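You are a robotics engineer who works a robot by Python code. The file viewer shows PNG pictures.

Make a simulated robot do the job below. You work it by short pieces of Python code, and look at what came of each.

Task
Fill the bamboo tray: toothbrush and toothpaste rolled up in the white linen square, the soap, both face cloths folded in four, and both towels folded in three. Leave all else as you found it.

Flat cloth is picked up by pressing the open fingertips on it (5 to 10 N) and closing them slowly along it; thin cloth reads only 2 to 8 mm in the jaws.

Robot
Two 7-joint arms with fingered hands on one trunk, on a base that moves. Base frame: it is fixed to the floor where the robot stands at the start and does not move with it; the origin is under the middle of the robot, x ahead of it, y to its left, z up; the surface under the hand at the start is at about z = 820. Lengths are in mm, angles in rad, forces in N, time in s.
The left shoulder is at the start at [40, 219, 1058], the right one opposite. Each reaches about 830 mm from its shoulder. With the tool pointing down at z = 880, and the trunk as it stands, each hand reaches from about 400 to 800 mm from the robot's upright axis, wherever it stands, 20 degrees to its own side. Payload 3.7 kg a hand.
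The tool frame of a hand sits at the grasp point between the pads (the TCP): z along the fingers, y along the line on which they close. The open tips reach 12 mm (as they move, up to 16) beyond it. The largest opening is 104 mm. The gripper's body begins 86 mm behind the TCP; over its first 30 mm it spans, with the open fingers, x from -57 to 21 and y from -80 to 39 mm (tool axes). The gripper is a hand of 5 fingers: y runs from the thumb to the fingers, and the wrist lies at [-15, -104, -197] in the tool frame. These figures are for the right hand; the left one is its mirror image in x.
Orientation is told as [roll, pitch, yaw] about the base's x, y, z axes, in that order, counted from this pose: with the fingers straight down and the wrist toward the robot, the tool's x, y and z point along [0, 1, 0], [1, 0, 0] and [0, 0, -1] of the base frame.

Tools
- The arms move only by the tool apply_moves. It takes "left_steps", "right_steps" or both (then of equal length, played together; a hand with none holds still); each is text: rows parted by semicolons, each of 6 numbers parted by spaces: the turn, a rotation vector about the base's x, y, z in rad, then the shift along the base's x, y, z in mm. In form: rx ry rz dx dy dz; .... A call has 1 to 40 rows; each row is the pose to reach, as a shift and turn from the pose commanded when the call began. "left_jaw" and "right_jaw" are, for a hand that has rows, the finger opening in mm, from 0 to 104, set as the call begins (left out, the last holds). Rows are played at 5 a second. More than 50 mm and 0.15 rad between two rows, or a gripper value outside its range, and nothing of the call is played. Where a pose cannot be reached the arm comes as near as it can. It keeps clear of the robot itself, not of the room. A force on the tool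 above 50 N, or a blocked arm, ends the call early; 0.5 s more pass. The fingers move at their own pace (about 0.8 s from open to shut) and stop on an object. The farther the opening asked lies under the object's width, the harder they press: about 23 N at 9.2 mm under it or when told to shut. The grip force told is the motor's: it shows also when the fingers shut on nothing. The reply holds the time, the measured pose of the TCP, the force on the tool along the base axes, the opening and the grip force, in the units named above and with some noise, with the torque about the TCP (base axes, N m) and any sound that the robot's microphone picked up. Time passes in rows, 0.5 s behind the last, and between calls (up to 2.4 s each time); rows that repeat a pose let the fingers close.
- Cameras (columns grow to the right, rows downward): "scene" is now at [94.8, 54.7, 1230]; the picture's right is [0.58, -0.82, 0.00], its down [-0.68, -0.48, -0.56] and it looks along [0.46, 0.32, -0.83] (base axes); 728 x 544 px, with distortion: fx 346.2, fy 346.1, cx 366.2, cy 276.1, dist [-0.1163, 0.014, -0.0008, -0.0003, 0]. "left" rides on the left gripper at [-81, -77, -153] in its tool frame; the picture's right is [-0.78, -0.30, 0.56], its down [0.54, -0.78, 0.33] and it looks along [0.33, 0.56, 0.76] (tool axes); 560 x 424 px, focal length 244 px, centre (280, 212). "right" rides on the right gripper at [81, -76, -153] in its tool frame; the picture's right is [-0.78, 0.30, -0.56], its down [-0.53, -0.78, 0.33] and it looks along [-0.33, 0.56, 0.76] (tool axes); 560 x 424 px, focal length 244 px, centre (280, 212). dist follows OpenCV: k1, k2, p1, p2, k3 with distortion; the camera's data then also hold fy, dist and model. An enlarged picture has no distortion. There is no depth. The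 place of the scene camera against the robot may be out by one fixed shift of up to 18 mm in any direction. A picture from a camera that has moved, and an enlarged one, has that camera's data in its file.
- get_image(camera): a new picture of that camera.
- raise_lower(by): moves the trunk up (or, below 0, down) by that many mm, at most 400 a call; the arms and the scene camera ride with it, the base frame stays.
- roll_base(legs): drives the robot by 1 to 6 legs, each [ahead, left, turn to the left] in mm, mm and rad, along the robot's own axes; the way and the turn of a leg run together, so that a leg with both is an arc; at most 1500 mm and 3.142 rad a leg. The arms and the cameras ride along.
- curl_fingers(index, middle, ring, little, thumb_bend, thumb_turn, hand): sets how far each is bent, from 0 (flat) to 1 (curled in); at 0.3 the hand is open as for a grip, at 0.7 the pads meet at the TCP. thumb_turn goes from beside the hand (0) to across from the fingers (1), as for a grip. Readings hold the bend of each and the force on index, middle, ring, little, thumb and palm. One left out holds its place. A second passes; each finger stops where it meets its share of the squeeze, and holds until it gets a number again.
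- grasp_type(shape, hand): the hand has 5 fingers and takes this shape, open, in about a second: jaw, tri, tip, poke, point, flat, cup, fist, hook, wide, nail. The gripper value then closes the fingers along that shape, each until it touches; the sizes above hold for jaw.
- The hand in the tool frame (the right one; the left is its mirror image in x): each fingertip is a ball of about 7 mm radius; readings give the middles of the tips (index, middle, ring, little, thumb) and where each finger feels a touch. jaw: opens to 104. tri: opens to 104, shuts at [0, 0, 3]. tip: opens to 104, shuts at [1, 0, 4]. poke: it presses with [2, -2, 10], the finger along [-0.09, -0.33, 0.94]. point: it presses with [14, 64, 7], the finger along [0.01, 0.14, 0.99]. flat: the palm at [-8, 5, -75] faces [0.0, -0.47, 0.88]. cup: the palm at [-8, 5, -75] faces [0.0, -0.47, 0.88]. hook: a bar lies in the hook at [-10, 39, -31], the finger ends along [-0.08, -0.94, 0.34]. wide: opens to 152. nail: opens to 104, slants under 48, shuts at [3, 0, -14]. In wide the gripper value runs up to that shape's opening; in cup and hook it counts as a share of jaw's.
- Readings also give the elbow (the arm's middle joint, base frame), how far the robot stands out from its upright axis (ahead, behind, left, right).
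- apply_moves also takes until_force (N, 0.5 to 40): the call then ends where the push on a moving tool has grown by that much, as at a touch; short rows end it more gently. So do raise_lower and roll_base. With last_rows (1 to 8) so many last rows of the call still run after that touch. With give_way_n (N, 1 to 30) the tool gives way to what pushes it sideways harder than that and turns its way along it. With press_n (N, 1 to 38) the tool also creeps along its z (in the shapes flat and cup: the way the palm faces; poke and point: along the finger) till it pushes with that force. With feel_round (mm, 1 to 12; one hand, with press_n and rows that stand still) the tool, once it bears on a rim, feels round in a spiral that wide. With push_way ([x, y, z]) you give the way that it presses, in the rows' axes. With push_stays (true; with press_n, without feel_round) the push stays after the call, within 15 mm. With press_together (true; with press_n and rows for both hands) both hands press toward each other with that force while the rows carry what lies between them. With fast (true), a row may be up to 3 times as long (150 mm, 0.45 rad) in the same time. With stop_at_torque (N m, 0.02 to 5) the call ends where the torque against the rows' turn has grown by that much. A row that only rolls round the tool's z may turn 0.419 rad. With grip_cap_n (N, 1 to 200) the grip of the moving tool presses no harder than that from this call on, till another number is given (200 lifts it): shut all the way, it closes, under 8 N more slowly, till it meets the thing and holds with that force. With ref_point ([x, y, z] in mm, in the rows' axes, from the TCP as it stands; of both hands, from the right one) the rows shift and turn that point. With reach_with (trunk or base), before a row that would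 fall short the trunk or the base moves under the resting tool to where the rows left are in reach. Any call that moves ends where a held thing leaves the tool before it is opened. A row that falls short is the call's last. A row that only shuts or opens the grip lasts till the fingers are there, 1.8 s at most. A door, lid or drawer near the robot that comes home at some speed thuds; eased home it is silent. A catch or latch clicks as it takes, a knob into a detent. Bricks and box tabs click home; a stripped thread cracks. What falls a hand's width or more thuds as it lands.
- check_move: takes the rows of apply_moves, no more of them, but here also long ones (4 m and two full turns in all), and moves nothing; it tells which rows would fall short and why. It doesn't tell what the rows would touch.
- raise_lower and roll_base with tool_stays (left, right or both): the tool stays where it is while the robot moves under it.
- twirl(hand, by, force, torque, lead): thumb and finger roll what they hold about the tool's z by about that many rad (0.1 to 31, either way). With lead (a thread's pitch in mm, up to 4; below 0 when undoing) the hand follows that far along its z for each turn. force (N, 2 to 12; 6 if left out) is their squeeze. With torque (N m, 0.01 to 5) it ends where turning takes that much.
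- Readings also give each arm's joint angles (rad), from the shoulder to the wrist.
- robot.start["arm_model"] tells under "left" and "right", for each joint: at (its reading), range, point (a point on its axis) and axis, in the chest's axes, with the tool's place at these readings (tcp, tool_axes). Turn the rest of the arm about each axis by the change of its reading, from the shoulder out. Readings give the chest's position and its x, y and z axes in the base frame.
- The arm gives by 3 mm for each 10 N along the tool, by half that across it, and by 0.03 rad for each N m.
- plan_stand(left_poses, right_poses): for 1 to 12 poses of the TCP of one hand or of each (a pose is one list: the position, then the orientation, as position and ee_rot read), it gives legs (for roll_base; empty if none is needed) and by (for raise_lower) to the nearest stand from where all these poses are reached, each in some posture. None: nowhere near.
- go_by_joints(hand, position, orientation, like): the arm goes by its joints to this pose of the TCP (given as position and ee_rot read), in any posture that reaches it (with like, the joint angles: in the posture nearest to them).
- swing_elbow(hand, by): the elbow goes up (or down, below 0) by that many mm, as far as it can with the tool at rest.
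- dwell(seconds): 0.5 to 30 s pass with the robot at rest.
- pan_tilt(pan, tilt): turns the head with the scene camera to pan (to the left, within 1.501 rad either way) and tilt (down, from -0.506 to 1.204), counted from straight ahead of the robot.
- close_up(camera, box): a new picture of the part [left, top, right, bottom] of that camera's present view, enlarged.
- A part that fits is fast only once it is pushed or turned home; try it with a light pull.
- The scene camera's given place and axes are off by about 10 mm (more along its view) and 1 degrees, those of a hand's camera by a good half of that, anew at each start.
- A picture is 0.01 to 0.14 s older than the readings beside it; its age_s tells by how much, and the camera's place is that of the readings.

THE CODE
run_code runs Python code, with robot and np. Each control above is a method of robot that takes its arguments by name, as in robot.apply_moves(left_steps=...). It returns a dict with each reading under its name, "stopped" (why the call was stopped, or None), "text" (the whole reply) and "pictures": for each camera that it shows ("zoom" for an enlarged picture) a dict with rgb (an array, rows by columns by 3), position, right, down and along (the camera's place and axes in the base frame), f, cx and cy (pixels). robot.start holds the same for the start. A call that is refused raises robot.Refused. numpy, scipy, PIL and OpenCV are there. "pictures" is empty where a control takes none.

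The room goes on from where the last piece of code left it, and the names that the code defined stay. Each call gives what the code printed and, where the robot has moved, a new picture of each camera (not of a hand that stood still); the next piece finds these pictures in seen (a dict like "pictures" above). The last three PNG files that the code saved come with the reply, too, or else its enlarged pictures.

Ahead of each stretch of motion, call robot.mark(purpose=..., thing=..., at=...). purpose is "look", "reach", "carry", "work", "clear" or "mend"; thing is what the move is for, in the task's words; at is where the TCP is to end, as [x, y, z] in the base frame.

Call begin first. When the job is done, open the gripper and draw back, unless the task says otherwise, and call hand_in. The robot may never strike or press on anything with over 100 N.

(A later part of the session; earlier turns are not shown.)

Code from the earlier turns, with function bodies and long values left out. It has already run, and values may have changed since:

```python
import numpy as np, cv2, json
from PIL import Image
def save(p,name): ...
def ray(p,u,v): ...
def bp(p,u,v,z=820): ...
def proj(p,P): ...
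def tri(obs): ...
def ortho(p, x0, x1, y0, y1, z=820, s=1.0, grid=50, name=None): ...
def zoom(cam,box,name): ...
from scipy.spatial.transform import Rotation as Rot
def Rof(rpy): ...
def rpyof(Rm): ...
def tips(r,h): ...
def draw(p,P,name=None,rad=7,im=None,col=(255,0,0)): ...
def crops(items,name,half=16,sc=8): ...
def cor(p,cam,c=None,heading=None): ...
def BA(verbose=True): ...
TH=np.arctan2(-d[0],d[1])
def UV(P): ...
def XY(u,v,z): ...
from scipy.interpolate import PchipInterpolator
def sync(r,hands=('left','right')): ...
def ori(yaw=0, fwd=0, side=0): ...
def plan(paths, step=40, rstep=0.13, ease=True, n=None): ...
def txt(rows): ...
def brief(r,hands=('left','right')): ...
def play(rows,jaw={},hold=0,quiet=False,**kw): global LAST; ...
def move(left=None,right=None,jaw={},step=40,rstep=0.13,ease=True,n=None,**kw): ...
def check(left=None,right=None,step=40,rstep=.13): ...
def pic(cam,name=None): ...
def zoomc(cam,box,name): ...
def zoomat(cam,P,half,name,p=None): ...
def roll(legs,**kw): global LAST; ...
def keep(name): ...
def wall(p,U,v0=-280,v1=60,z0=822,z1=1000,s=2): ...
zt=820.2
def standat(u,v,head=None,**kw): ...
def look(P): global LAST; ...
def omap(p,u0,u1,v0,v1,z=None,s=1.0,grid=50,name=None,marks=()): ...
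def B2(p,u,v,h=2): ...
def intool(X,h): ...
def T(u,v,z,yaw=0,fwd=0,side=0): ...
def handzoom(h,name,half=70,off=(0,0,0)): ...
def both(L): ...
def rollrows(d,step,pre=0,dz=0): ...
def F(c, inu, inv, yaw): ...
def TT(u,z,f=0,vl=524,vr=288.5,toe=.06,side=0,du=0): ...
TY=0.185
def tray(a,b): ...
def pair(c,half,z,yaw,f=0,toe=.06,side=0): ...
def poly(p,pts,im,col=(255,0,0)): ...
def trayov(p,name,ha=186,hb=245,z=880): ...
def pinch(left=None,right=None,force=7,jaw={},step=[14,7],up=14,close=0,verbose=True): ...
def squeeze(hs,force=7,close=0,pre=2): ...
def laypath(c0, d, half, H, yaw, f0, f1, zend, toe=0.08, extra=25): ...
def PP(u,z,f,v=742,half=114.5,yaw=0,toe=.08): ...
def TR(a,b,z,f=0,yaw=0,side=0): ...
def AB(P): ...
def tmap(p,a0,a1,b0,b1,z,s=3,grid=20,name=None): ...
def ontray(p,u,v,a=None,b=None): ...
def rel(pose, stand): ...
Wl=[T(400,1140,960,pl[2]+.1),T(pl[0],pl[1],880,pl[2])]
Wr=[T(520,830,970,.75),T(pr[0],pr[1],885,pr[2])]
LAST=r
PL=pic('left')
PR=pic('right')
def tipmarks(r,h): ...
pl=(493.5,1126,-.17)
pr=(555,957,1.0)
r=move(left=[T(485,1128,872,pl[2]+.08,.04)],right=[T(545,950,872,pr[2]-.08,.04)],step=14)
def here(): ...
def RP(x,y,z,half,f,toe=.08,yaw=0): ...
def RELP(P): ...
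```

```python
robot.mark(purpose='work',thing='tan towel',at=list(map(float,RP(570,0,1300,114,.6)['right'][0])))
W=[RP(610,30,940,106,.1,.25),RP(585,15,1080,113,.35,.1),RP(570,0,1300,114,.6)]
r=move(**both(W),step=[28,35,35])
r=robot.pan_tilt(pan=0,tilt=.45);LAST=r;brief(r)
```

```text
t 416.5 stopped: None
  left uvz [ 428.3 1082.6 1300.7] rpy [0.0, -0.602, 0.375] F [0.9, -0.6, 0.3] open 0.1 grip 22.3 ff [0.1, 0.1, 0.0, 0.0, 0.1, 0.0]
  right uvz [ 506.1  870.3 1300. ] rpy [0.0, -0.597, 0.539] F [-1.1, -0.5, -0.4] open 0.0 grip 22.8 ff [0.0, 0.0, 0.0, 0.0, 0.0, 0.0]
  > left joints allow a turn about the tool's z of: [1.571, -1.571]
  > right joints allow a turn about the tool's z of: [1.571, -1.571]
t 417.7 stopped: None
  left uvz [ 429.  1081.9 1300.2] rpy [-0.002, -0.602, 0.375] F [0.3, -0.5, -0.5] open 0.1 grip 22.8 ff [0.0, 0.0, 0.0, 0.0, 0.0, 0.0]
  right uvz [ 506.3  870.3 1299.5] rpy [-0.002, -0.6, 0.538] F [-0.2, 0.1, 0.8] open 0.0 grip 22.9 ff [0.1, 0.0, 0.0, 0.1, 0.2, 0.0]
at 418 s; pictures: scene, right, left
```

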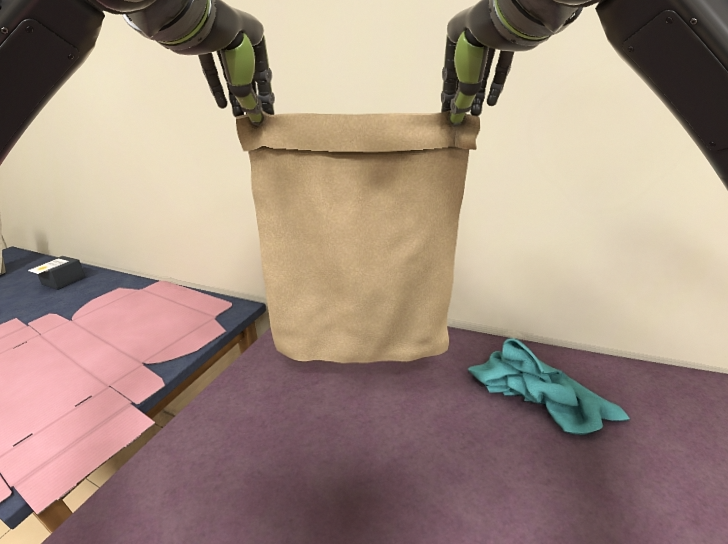

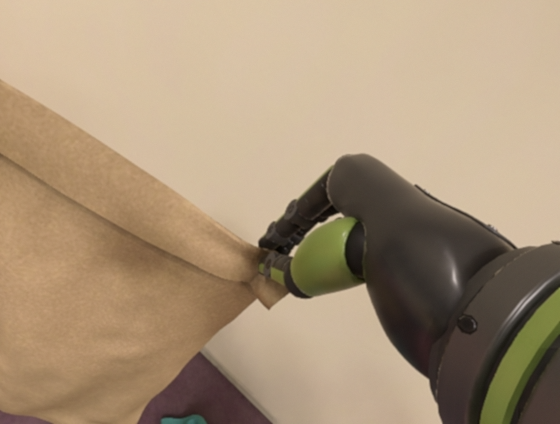

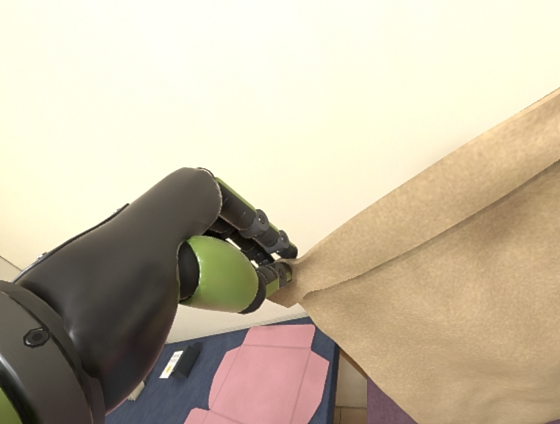

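```python
K=keep('tan2')
zs=zoomc('scene',[250,270,470,400],'z1')
def vmap(p,x,y0,y1,z0,z1,s=1.6,grid=20,name=None):
    # picture on the upright plane x (robot frame): up=z, left=y
    X,Y,h=LAST['robot x, y, heading'];Q=Rot.from_euler('z',-h).as_matrix();M=np.array([[0,0,1],[0,1,0],[-1,0,0]])@Q
    q=dict(p)
    for k in('right','down','along'): q[k]=M@p[k]
    q['position']=M@(p['position']-[X,Y,0])
    return ortho(q,z0,z1,y0,y1,z=-x,s=s,grid=grid,name=name)
zz=zoomc('scene',[160,90,560,390],'z0')
vmap(zz,578,-200,200,820,1340,name='z2')
zl=zoomc('left',[380,300,560,424],'z3')
```

```text
at 421 s; pictures: z0.png, z2.png, z3.png
```

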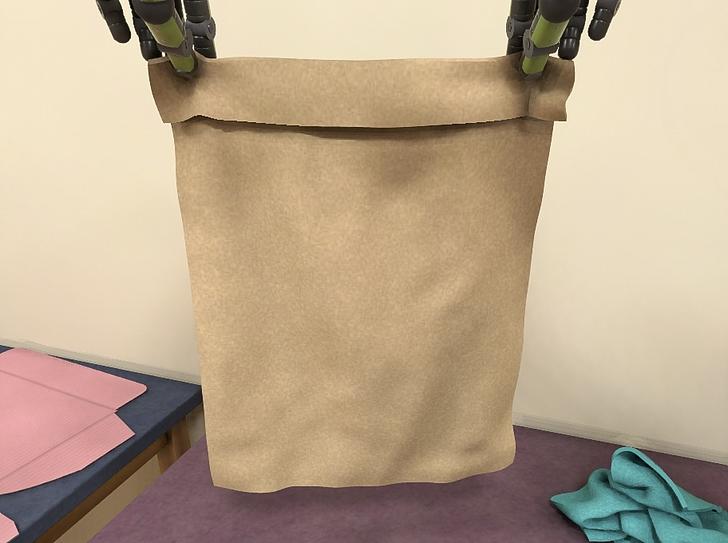

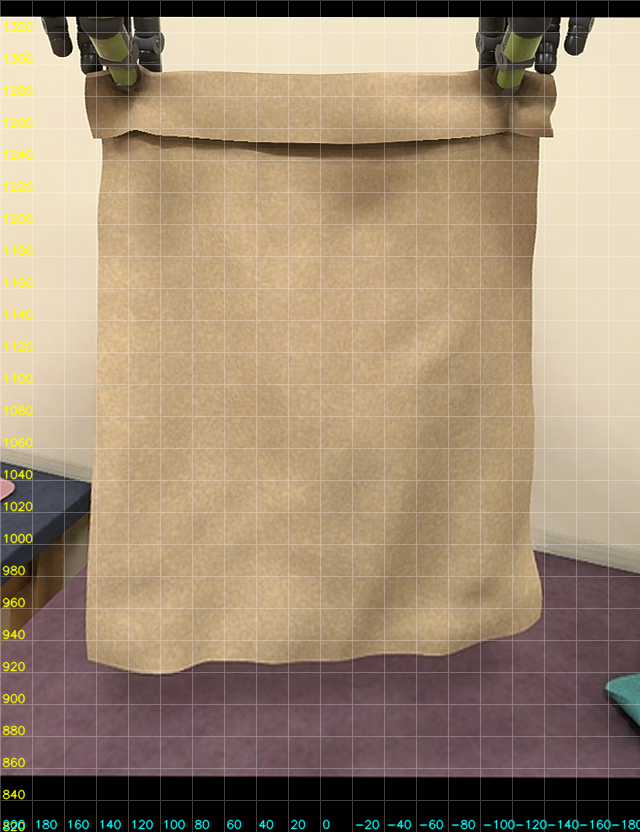

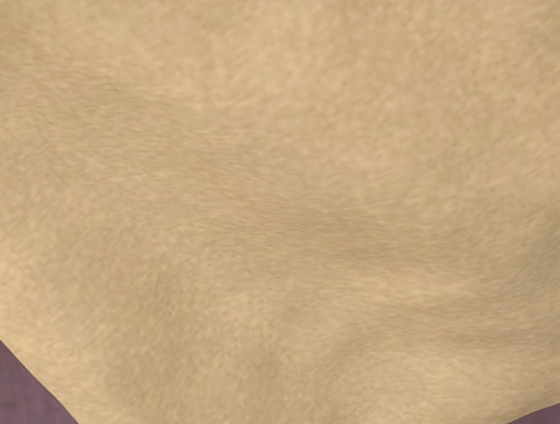

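```python
zs=zoomc('scene',[255,290,465,385],'z1')
zs2=zoomc('scene',[390,300,470,370],'z2')
zr=zoomc('right',[0,300,170,424],'z3')
```

```text
at 421 s; pictures: z1.png, z2.png, z3.png
```

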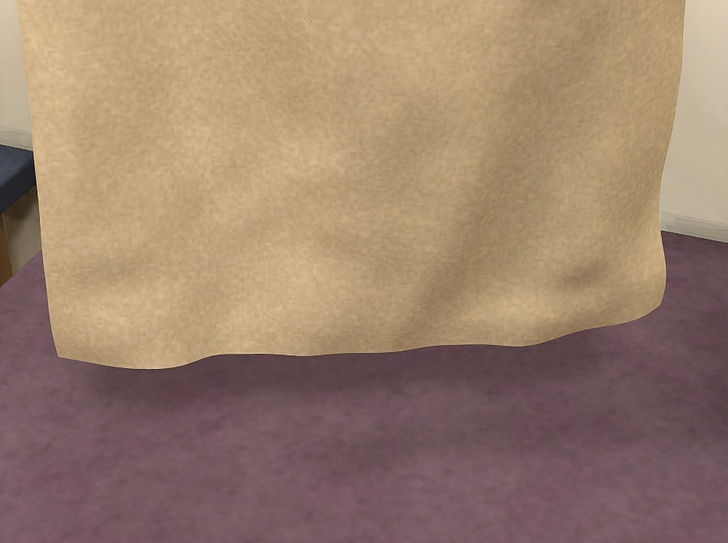

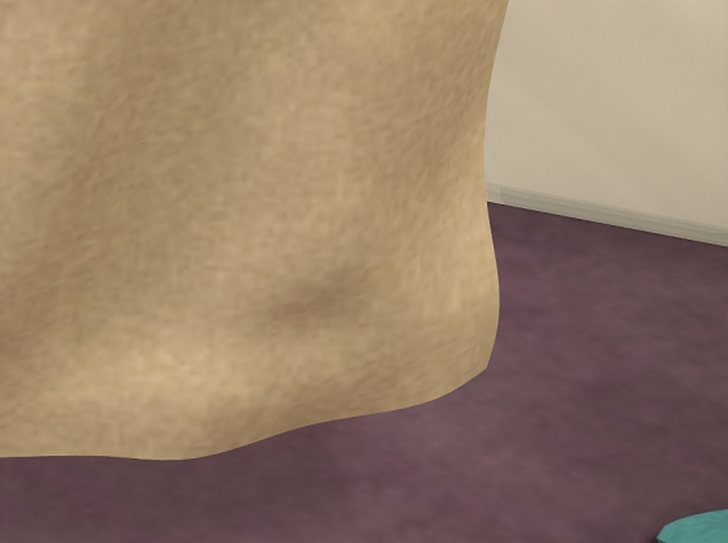

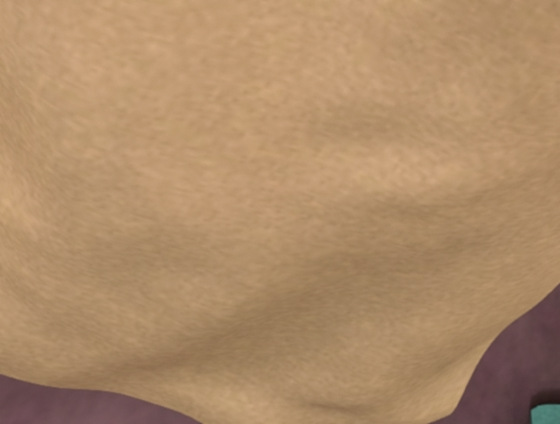

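```python
X,res=tri([(zs2,487,368),(zr,452,413)]);print(RELP(X),res)
print(RELP(LAST['left_position']),RELP(LAST['right_position']),LAST['chest position'],LAST['trunk travel left (down, up)'])
print(LAST['left_elbow'],LAST['right_elbow'],LAST['stands out'])
```

```text
[ 610.7 -148.6  930.6] [np.float64(2.131026089208197), np.float64(2.131026089208027)]
[ 570.3  112.9 1300.2] [ 569.9 -112.5 1299.5] [-143.7, 767.8, 1058.4] [-296.0, 176.0]
[-43.2, 1203.9, 1216.0] [264.0, 580.9, 1212.4] [596.0, 400.0, 427.0, 425.0]
at 421 s; pictures: none, as the robot has not moved
```

```python
import time
def simfold(path,L=372,Lg=15,mu=.6,ds=4.,speed=130,th=5.,floor=None,snaps=None,hem=42,release=True):
    # path: (a, height over floor, tilt); chain from the free end (0) to the pinch; hem added on release
    N=int(round(L/ds))+1;path=np.array(path,float)
    seg=np.linalg.norm(np.diff(path[:,:2],axis=0),axis=1);t=np.r_[0,np.cumsum(seg)]/speed
    F=PchipInterpolator(t,path);g=9810.;B=g*Lg**3;EA=2.0e8;dt=1.6e-4
    x=np.c_[np.full(N,path[0,0]+10),path[0,1]-ds*np.arange(N)[::-1]];v=np.zeros_like(x);m=ds
    out=[];Tt=t[-1];nst=int((Tt+1.0)/dt);ts=np.clip(np.arange(nst)*dt-.5,0,Tt);H=F(ts)
    kc=3e7;nxt=0
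    for k in range(nst):
        a,h,f=H[k];d=np.array([np.sin(f),-np.cos(f)]);x[-1]=(a,h);x[-2]=x[-1]+ds*d
        e=np.diff(x,axis=0);l=np.sqrt((e*e).sum(1));u=e/l[:,None];fo=np.zeros_like(x);fo[:,1]=-g*m
        s=(EA*(l/ds-1))[:,None]*u;fo[:-1]+=s;fo[1:]-=s
        c=(x[:-2]-2*x[1:-1]+x[2:])*(B/ds**3);fo[:-2]-=c;fo[1:-1]+=2*c;fo[2:]-=c
        if k%40==0:
            D=np.linalg.norm(x[:,None]-x[None],axis=2);I,J=np.nonzero(np.triu(D<th+5,4))
        if len(I):
            dd=x[I]-x[J];dl=np.sqrt((dd*dd).sum(1));n=dd/dl[:,None];pen=np.maximum(th+.4-dl,0)*kc*.3
            dv=v[I]-v[J];vt=dv-(dv*n).sum(1)[:,None]*n;sp=np.sqrt((vt*vt).sum(1))+1e-9
            ff=pen[:,None]*n-vt/sp[:,None]*np.minimum(mu*pen,sp*m/dt*.2)[:,None]
            np.add.at(fo,I,ff);np.add.at(fo,J,-ff)
        v+=dt*(fo/m-6*v);v[1:-1]+=.02*(v[:-2]+v[2:]-2*v[1:-1])
        low=x[:,1]+dt*v[:,1]<th/2
        if low.any():
            jn=(th/2-x[low,1])/dt-v[low,1];v[low,1]+=jn;vx=v[low,0];v[low,0]=np.sign(vx)*np.maximum(abs(vx)-mu*jn,0)
        v[-2:]=0;x+=dt*v
        if nxt<len(t) and k*dt-.5>=t[nxt]: out.append(x.copy());nxt+=1
    out.append(x.copy());return out
def drawsim(sets,name,a0=-40,a1=260,H=400,s=1.4):
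    ims=[]
    for out,lab in sets:
        im=np.full((int((H+10)*s),int((a1-a0)*s),3),255,np.uint8)
        for a in range(a0,a1,20):
            cv2.line(im,(int((a-a0)*s),0),(int((a-a0)*s),im.shape[0]),(225,225,225),1)
            if a%40==0: cv2.putText(im,str(a),(int((a-a0)*s),12),0,.35,(0,0,0),1)
        for i,x in enumerate(out):
            cv2.polylines(im,[np.c_[(x[:,0]-a0)*s,(H-x[:,1])*s].astype(np.int32)],False,(220,0,0) if i==len(out)-1 else (120,150,230),2 if i==len(out)-1 else 1,cv2.LINE_AA)
        cv2.putText(im,lab,(5,35),0,.5,(0,0,0),1);ims.append(im)
    Image.fromarray(np.hstack(ims)).save(name+'.png')
def folds(x):
    dx=np.diff(x[:,0]);i=[k for k in range(1,len(dx)) if dx[k]*dx[k-1]<0]
    return 'free end %.0f'%x[0,0],[(round(float(x[k,0])),k*4) for k in i],'pinch %.0f'%x[-1,0]
path=[(10,380,.3),(45,366,.3),(90,340,.2),(150,280,.1),(165,240,.1),(140,195,.1),(70,140,0),(25,105,0),(35,80,-.1),(75,62,-.2),(115,52,-.3)]
t0=time.time();sets=[]
for Lg,mu in[(13,.6),(18,.6),(15,.35)]:
    o=simfold(path,Lg=Lg,mu=mu);sets.append((o,f'Lg {Lg} mu {mu}'));print(folds(o[-1]),time.time()-t0)
drawsim(sets,'z1')
```

```text
('free end 8', [(168, 164), (55, 284)], 'pinch 115') 2.298567295074463
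('free end 8', [(165, 164), (51, 288)], 'pinch 115') 4.498032093048096
('free end 9', [(166, 160), (54, 280)], 'pinch 115') 6.957596063613892
at 421 s; pictures: z1.png
```

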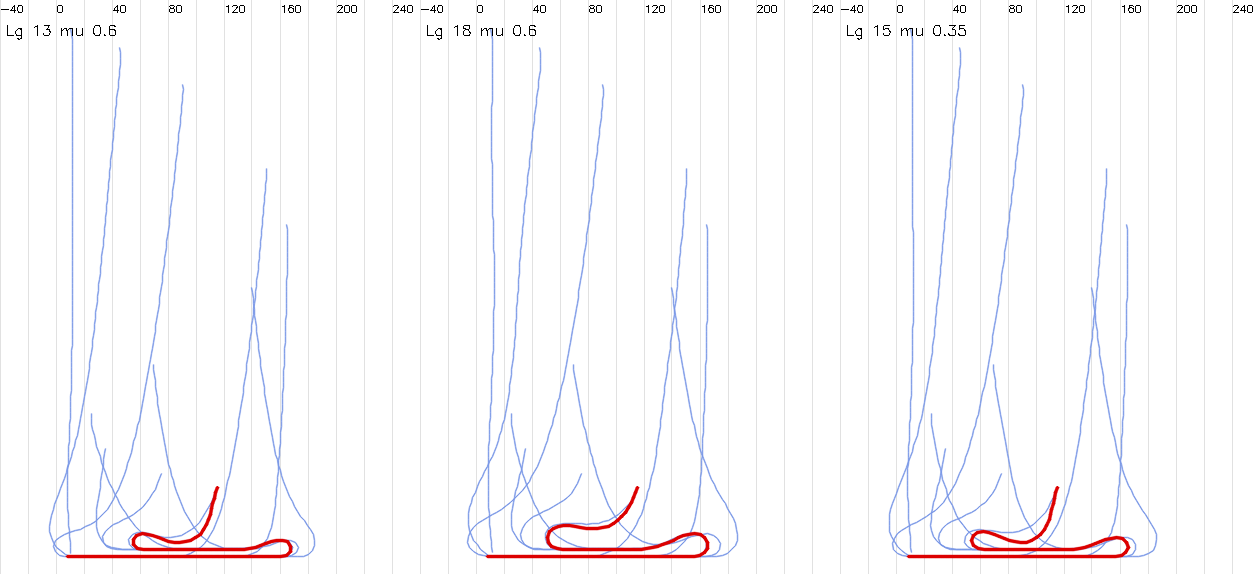

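```python
path=[(-60,385,.3),(-10,355,.3),(50,322,.2),(122,310,.1),(145,280,.1),(135,235,.1),(85,190,0),(25,140,0),(5,105,0),(20,78,-.1),(60,60,-.2),(92,50,-.3)]
sets=[]
for Lg,mu in[(13,.6),(18,.6),(15,.35),(15,.9)]:
    o=simfold(path,Lg=Lg,mu=mu,speed=110);sets.append((o,f'Lg {Lg} mu {mu}'));print(folds(o[-1]))
drawsim(sets,'z1',a0=-80,a1=180,s=1.3)
```

```text
('free end -7', [(142, 152), (24, 276)], 'pinch 92')
('free end -8', [(138, 152), (23, 276)], 'pinch 92')
('free end 3', [(145, 148), (24, 276)], 'pinch 92')
('free end -16', [(137, 156), (26, 276)], 'pinch 92')
at 421 s; pictures: z1.png
```

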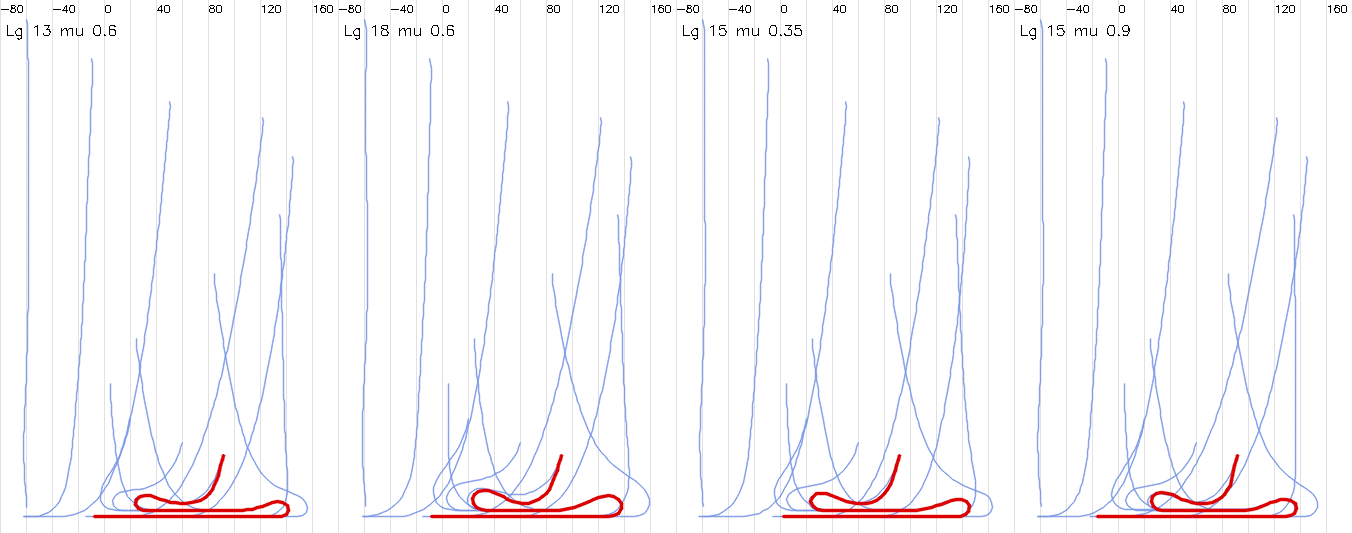

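```python
ST=(-145,68,-.2)
def TP(a,h,f,b=68,half=113.5,toe=.08,yaw=0): return pair(tray(a,b),half,824+h+4,TY+yaw,f,toe)
path=[(-60,385,.3),(-10,355,.3),(50,322,.2),(122,310,.1),(143,280,.1),(128,238,.1),(72,195,0),(10,148,0),(-14,108,0),(0,75,-.1),(42,50,-.2),(84,34,-.3)]
sets=[]
for Lg,mu in[(13,.6),(18,.6),(15,.35),(15,.9)]:
    o=simfold(path,Lg=Lg,mu=mu,speed=110);sets.append((o,f'Lg {Lg} mu {mu}'));print(folds(o[-1]))
drawsim(sets,'z1',a0=-80,a1=180,s=1.3)
a0=32
W=[TP(a0+a,h,f) for a,h,f in path]
Wr=[{k:rel(w[k],ST) for k in w} for w in W]
check(**both(Wr),step=45)
```

```text
('free end -8', [(132, 144), (4, 276)], 'pinch 84')
('free end -8', [(128, 140), (3, 276)], 'pinch 84')
('free end 2', [(135, 136), (4, 276)], 'pinch 84')
('free end -16', [(127, 148), (5, 276)], 'pinch 84')
29 rows: every row is in reach
left fingertips at the last pose, as now bent (base frame): [[312.0, 1109.0, 856.0], [298.0, 1124.0, 857.0], [286.0, 1132.0, 861.0], [278.0, 1147.0, 874.0], [297.0, 1109.0, 862.0]]
right fingertips at the last pose, as now bent (base frame): [[470.0, 968.0, 857.0], [482.0, 959.0, 855.0], [494.0, 946.0, 862.0], [510.0, 940.0, 874.0], [466.0, 953.0, 863.0]]
at 421 s; pictures: scene, z1.png
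```

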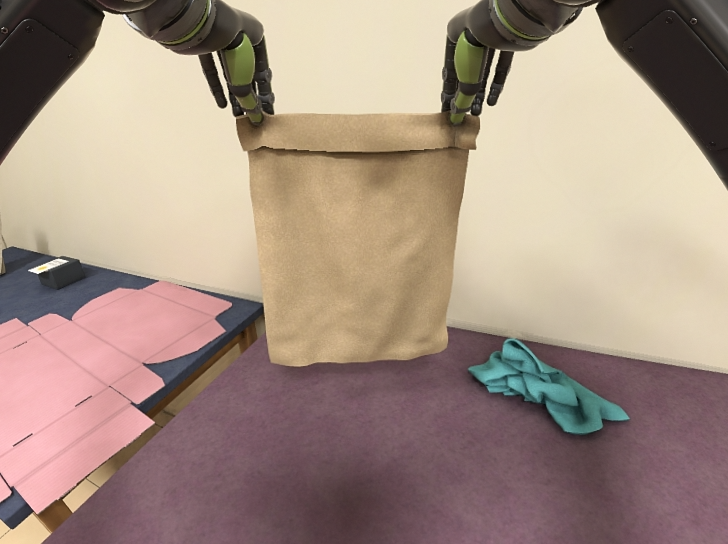

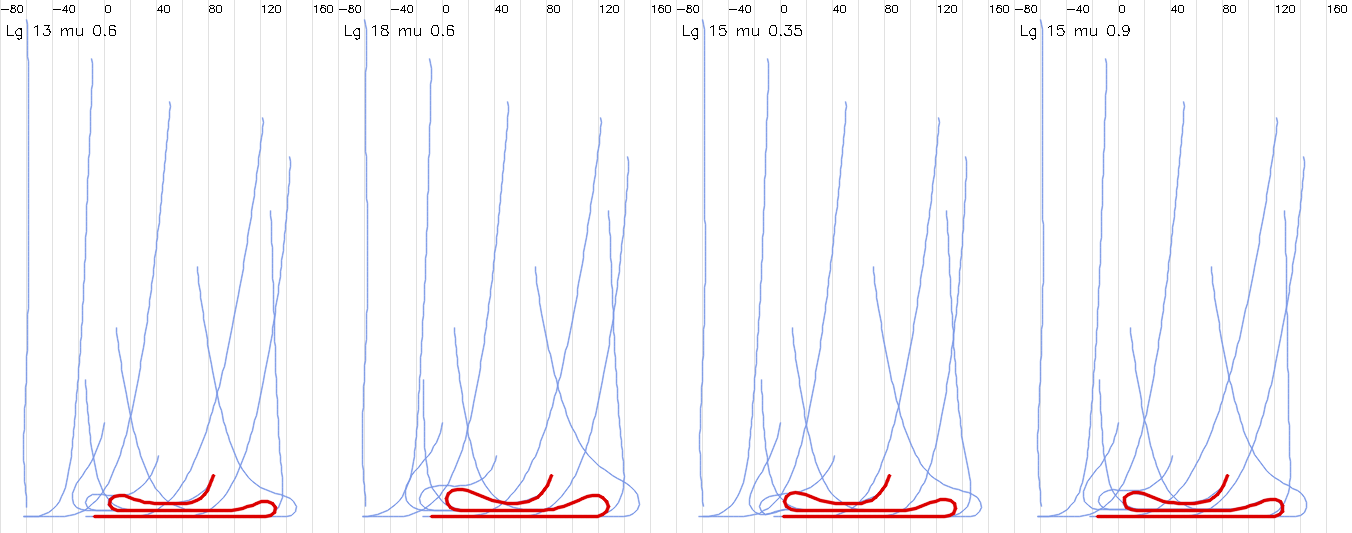

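```python
robot.mark(purpose='carry',thing='tan towel',at=list(map(float,TP(112,34,-.3)['right'][0])))
r=standat(ST[0],ST[1],TH+ST[2])
r=robot.pan_tilt(pan=0,tilt=.62);LAST=r
brief(r);print(AB(np.array(r['left_position'])),AB(np.array(r['right_position'])))
p=pic('scene');tmap(p,-220,220,-270,290,881,s=1.6,name='z1')
```

```text
base [-150.8, 51.5, -0.095] None
stand uv [-144.9   66.4] -0.19581487169491624
t 425.9 stopped: None
  left uvz [ 437.2   67.1 1299.8] rpy [-0.003, -0.605, -0.172] F [0.5, -0.8, -1.4] open 0.1 grip 23.2 ff [0.0, 0.1, 0.0, 0.0, 0.0, 0.0]
  right uvz [ 393.7 -152.7 1300.5] rpy [-0.002, -0.602, -0.013] F [1.2, 1.4, -0.4] open 0.0 grip 23.0 ff [0.0, 0.0, 0.0, 0.0, 0.0, 0.0]
[ 130.   177.3 1299.8] [  46.9  -30.8 1300.5]
at 426 s; pictures: scene, right, left, z1.png
```

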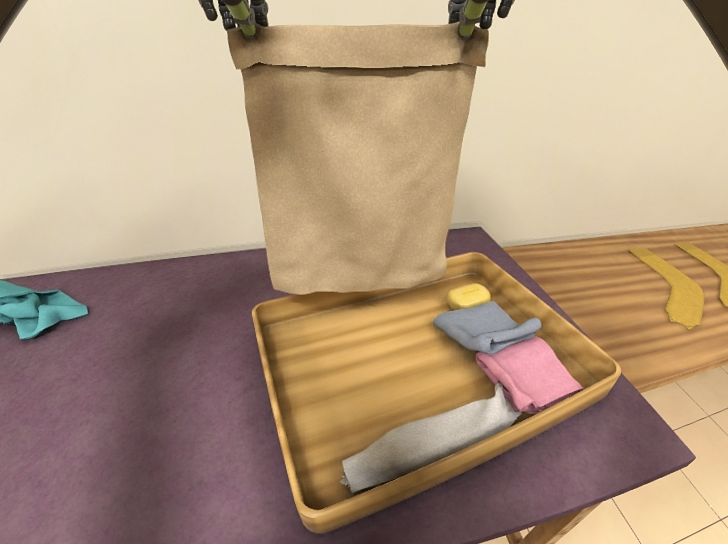

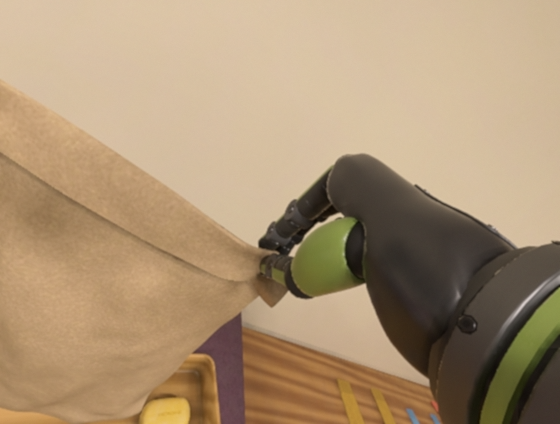

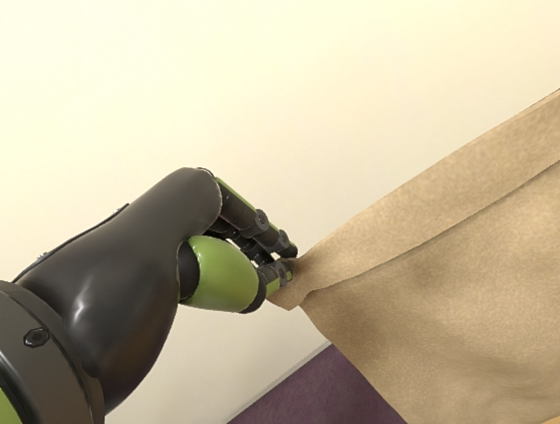

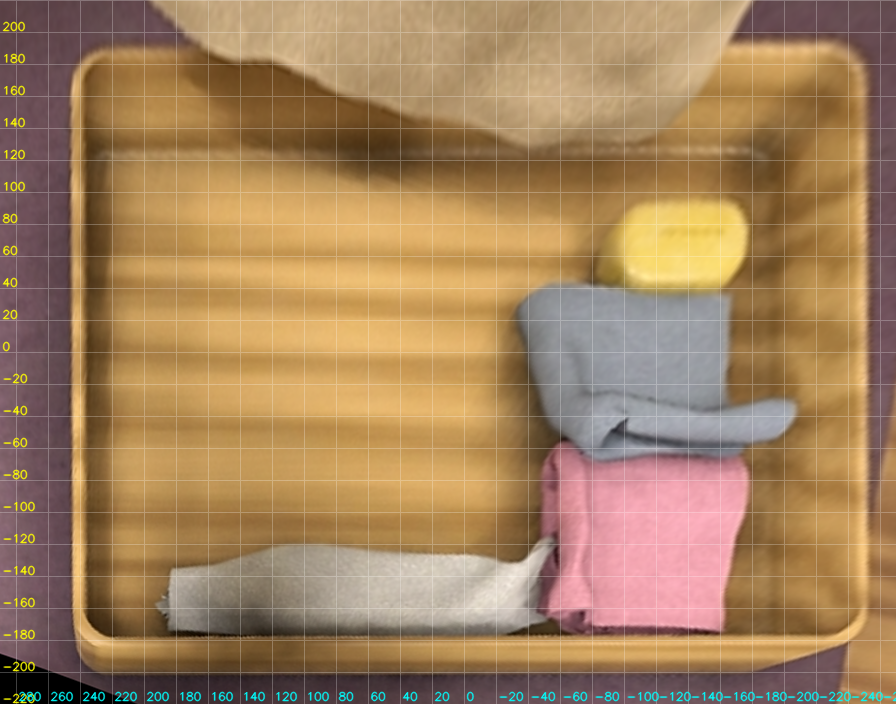

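```python
a0=28
robot.mark(purpose='work',thing='tan towel',at=list(map(float,TP(112,34,-.3)['right'][0])))
W=[TP(a0-25,440,.45,79,yaw=-.08),TP(a0-58,388,.33,80),TP(a0-10,355,.3,80),TP(a0+50,322,.2,80),TP(a0+122,310,.1,80)]
r=move(**both(W),step=[30,22,20,20,20],rstep=.08)
z=zoomc('scene',[240,230,520,440],'z1')
tmap(z,-130,200,-130,260,828,s=2,name='z2')
```

```text
t 431.2 stopped: None
  left uvz [ 454.1   87.8 1137.1] rpy [0.0, -0.098, 0.21] F [0.4, -2.0, -0.5] open 0.1 grip 23.1 ff [0.0, 0.0, 0.0, 0.1, 0.1, 0.0]
  right uvz [ 494.  -136.2 1138.5] rpy [0.001, -0.098, 0.366] F [0.5, 1.5, -0.9] open 0.0 grip 22.3 ff [0.0, 0.0, 0.0, 0.1, 0.1, 0.1]
  > left joints allow a turn about the tool's z of: [1.92, -1.222]
  > right joints allow a turn about the tool's z of: [1.047, -0.175]
at 431 s; pictures: scene, right, left, z1.png, z2.png
```

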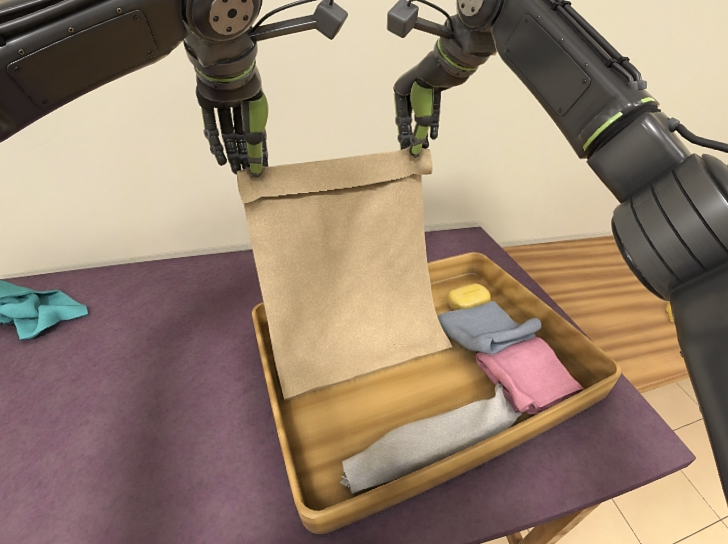

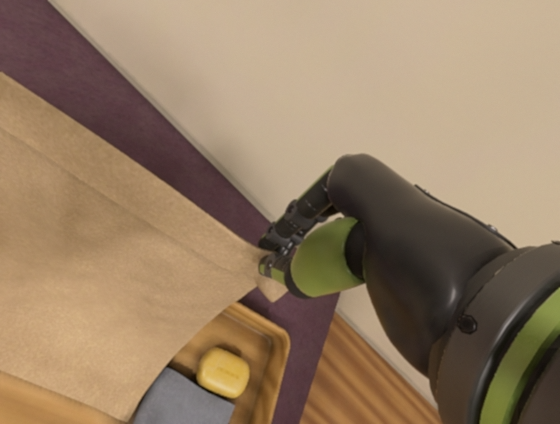

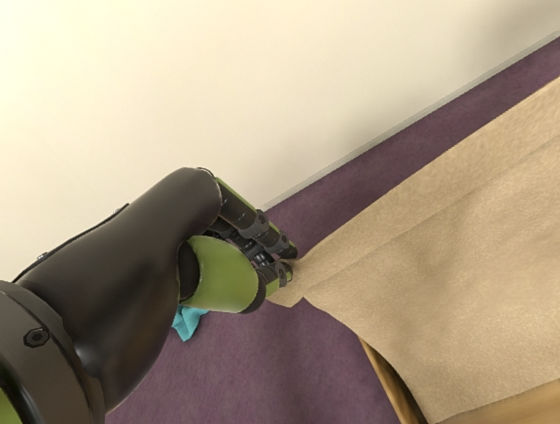

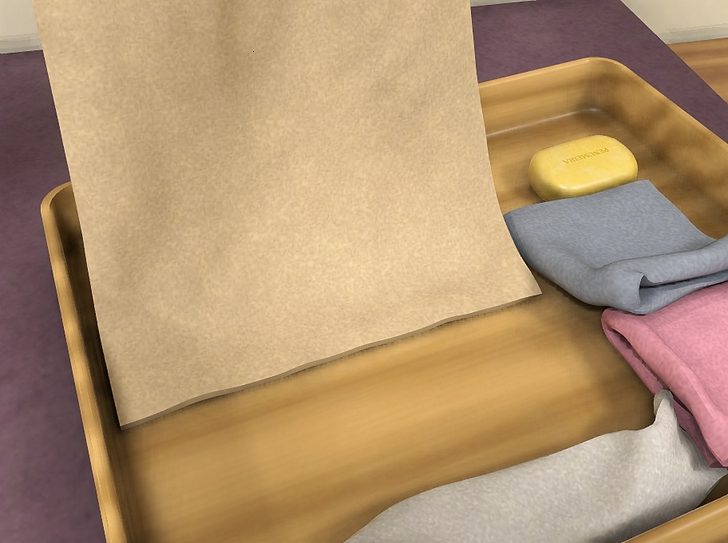

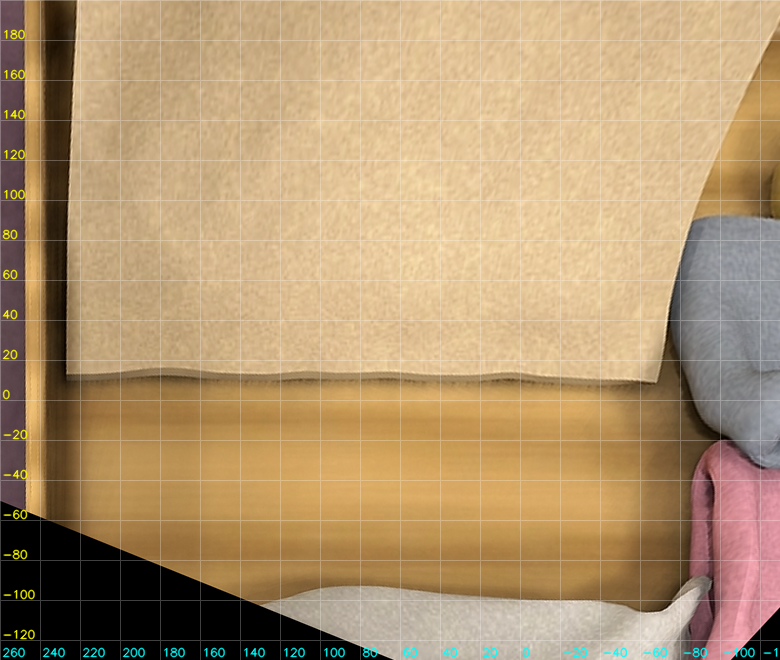

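```python
a0=32
W=[TP(a0+138,302,.1,80),TP(a0+141,277,.1,80),TP(a0+120,239,.1,80),TP(a0+68,195,0,79),TP(a0+10,148,0,77),TP(a0-14,108,0,75)]
r=move(**both(W),step=20,rstep=.08)
PL=pic('left');PR=pic('right')
tmap(PL,-60,220,-130,260,838,s=2,name='z1');tmap(PR,-60,220,-130,260,838,s=2,name='z2')
z=zoomc('scene',[240,230,520,440],'z3')
```

```text
t 436.0 stopped: None
  left uvz [325.4  59.2 934.2] rpy [0.004, 0.0, 0.211] F [1.1, -1.2, 0.6] open 0.1 grip 22.8 ff [0.0, 0.0, 0.1, 0.0, 0.1, 0.0]
  right uvz [ 366.6 -164.   936.4] rpy [-0.001, 0.0, 0.364] F [-0.9, 0.9, 0.3] open 0.0 grip 22.9 ff [0.0, 0.1, 0.1, 0.1, 0.0, 0.1]
  > left joints allow a turn about the tool's z of: [4.189, -1.92]
  > right joints allow a turn about the tool's z of: [2.618, -1.92]
at 436 s; pictures: scene, right, left, z1.png, z2.png, z3.png
```

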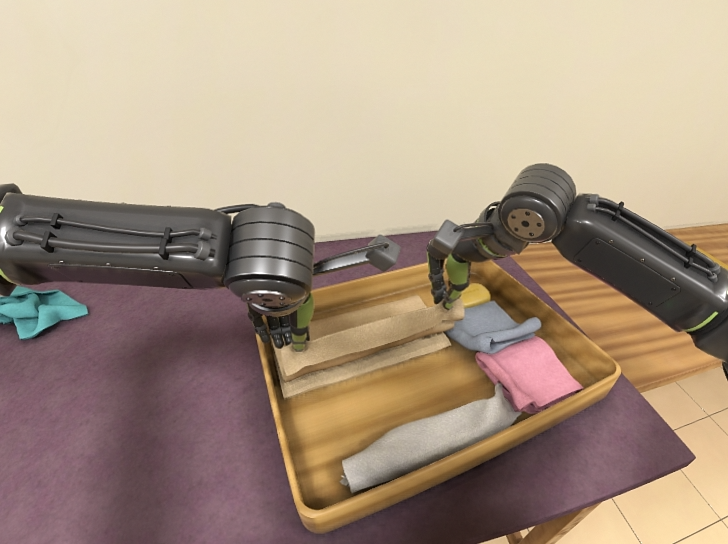

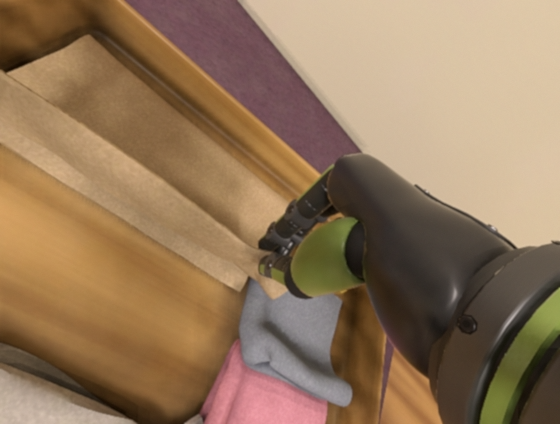

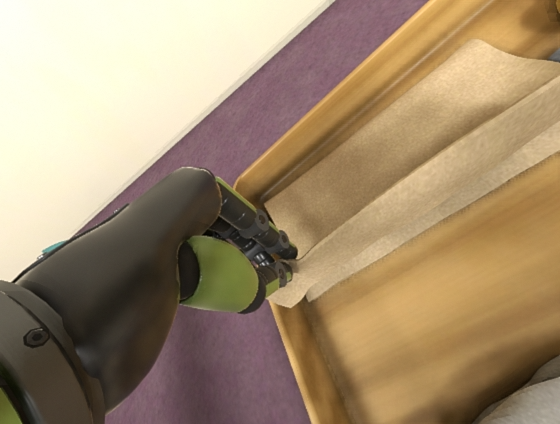

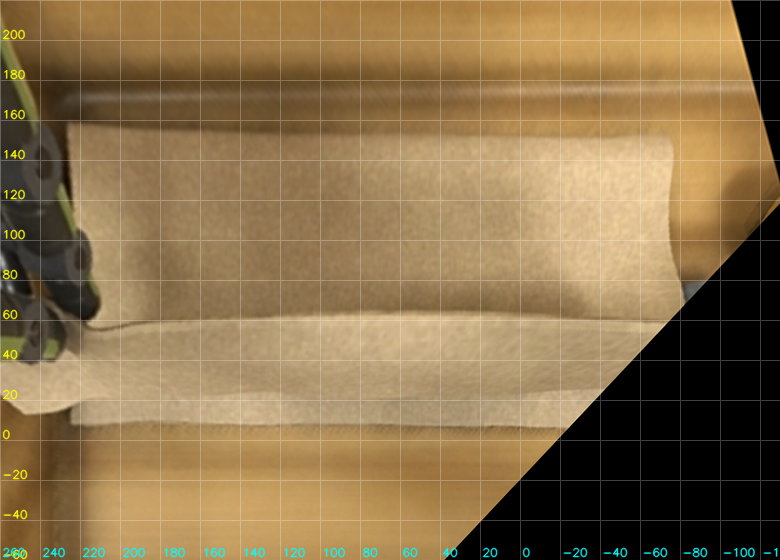

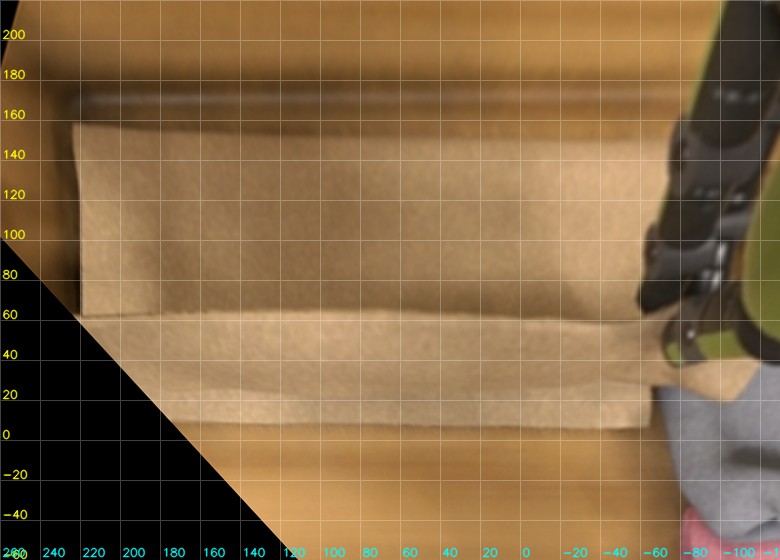

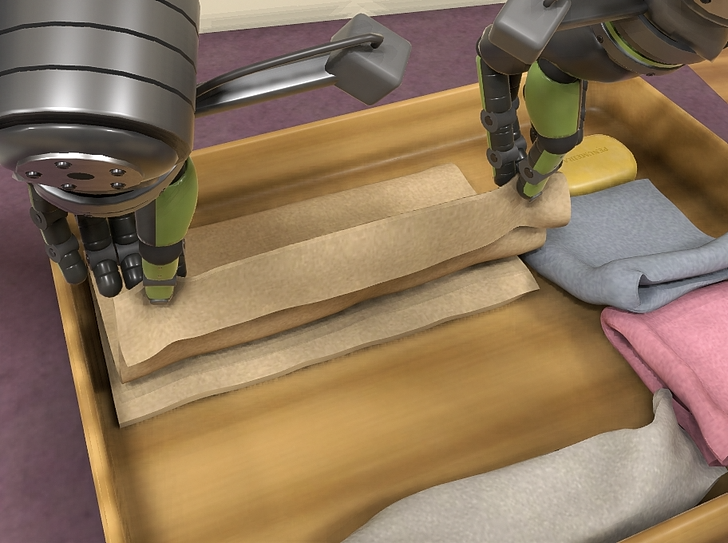

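```python
done=[(-30,388,.33),(18,355,.3),(78,322,.2),(150,310,.1),(170,302,.1),(173,277,.1),(152,239,.1),(100,195,0),(42,148,0),(18,108,0)]
sets=[]
for L,Lg,mu,rest in[(372,15,1.1,[(12,80,-.1),(45,52,-.2),(86,34,-.3)]),(365,18,1.1,[(12,80,-.1),(45,52,-.2),(86,34,-.3)]),(380,15,1.1,[(12,80,-.1),(45,52,-.2),(86,34,-.3)])]:
    o=simfold(done+rest,L=L,Lg=Lg,mu=mu,speed=100);sets.append((o,f'L {L} Lg {Lg}'));print(folds(o[len(done)-1]),folds(o[-1]))
drawsim(sets,'z1',a0=-40,a1=220,s=1.6,H=260)
zoomc('scene',[262,320,362,410],'z2');zoomc('scene',[395,280,495,360],'z3')
```

```text
('free end 15', [(157, 144), (18, 368)], 'pinch 18') ('free end 15', [(158, 148), (21, 292)], 'pinch 86')
('free end 27', [(157, 136), (18, 360)], 'pinch 18') ('free end 27', [(157, 136), (20, 280)], 'pinch 86')
('free end 3', [(155, 156), (18, 376)], 'pinch 18') ('free end 3', [(154, 156), (19, 296)], 'pinch 86')
at 436 s; pictures: z1.png, z2.png, z3.png
```

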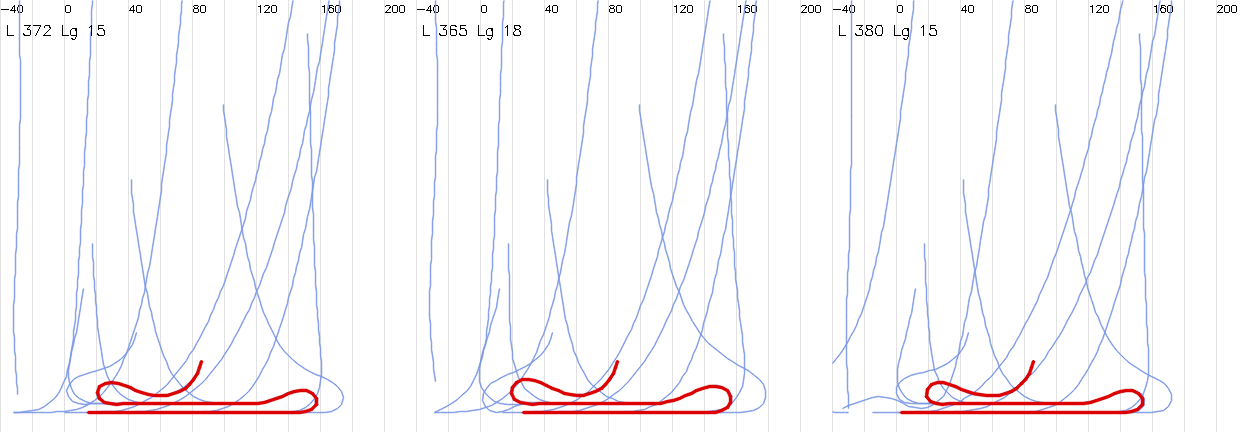

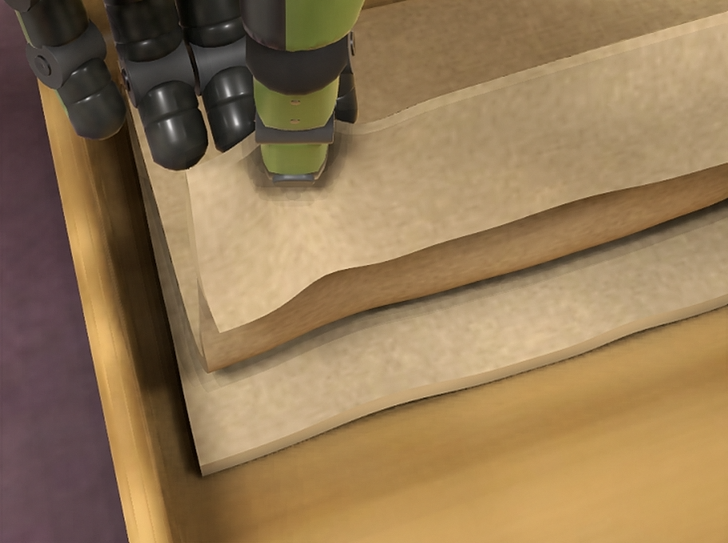

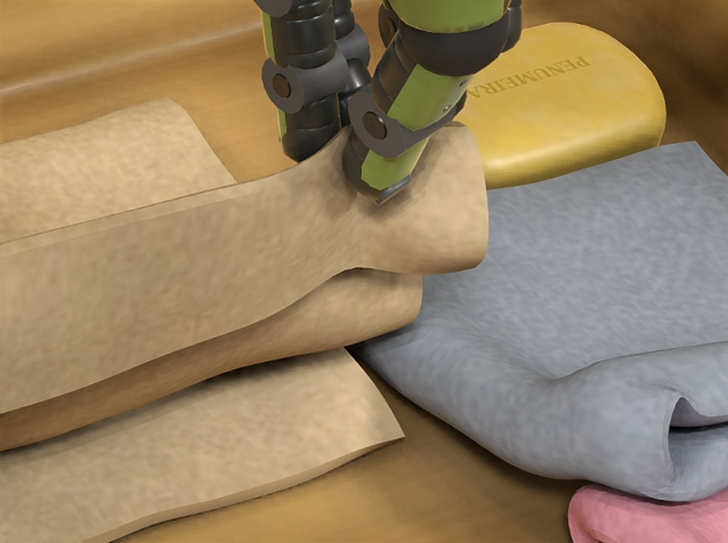

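```python
W=[TP(12,80,-.1,73),TP(43,55,-.2,70,toe=.1),TP(80,38,-.3,68,toe=.12)]
r=move(**both(W),step=16,rstep=.07)
PL=pic('left');PR=pic('right')
tmap(PL,-60,220,-130,260,838,s=2,name='z1');tmap(PR,-60,220,-130,260,838,s=2,name='z2')
z=zoomc('scene',[240,230,520,440],'z3')
```

```text
t 438.2 stopped: None
  left uvz [386.1  64.6 866.4] rpy [-0.002, 0.3, 0.167] F [0.9, -1.7, -0.2] open 0.1 grip 23.2 ff [0.0, 0.0, 0.0, 0.0, 0.0, 0.0]
  right uvz [ 429.3 -159.2  866.4] rpy [0.001, 0.302, 0.404] F [-1.1, 2.2, -0.2] open 0.0 grip 23.1 ff [0.0, 0.1, 0.0, 0.0, 0.1, 0.0]
  > left joints allow a turn about the tool's z of: [2.443, -1.571]
  > right joints allow a turn about the tool's z of: [1.571, -0.698]
at 438 s; pictures: scene, right, left, z1.png, z2.png, z3.png
```

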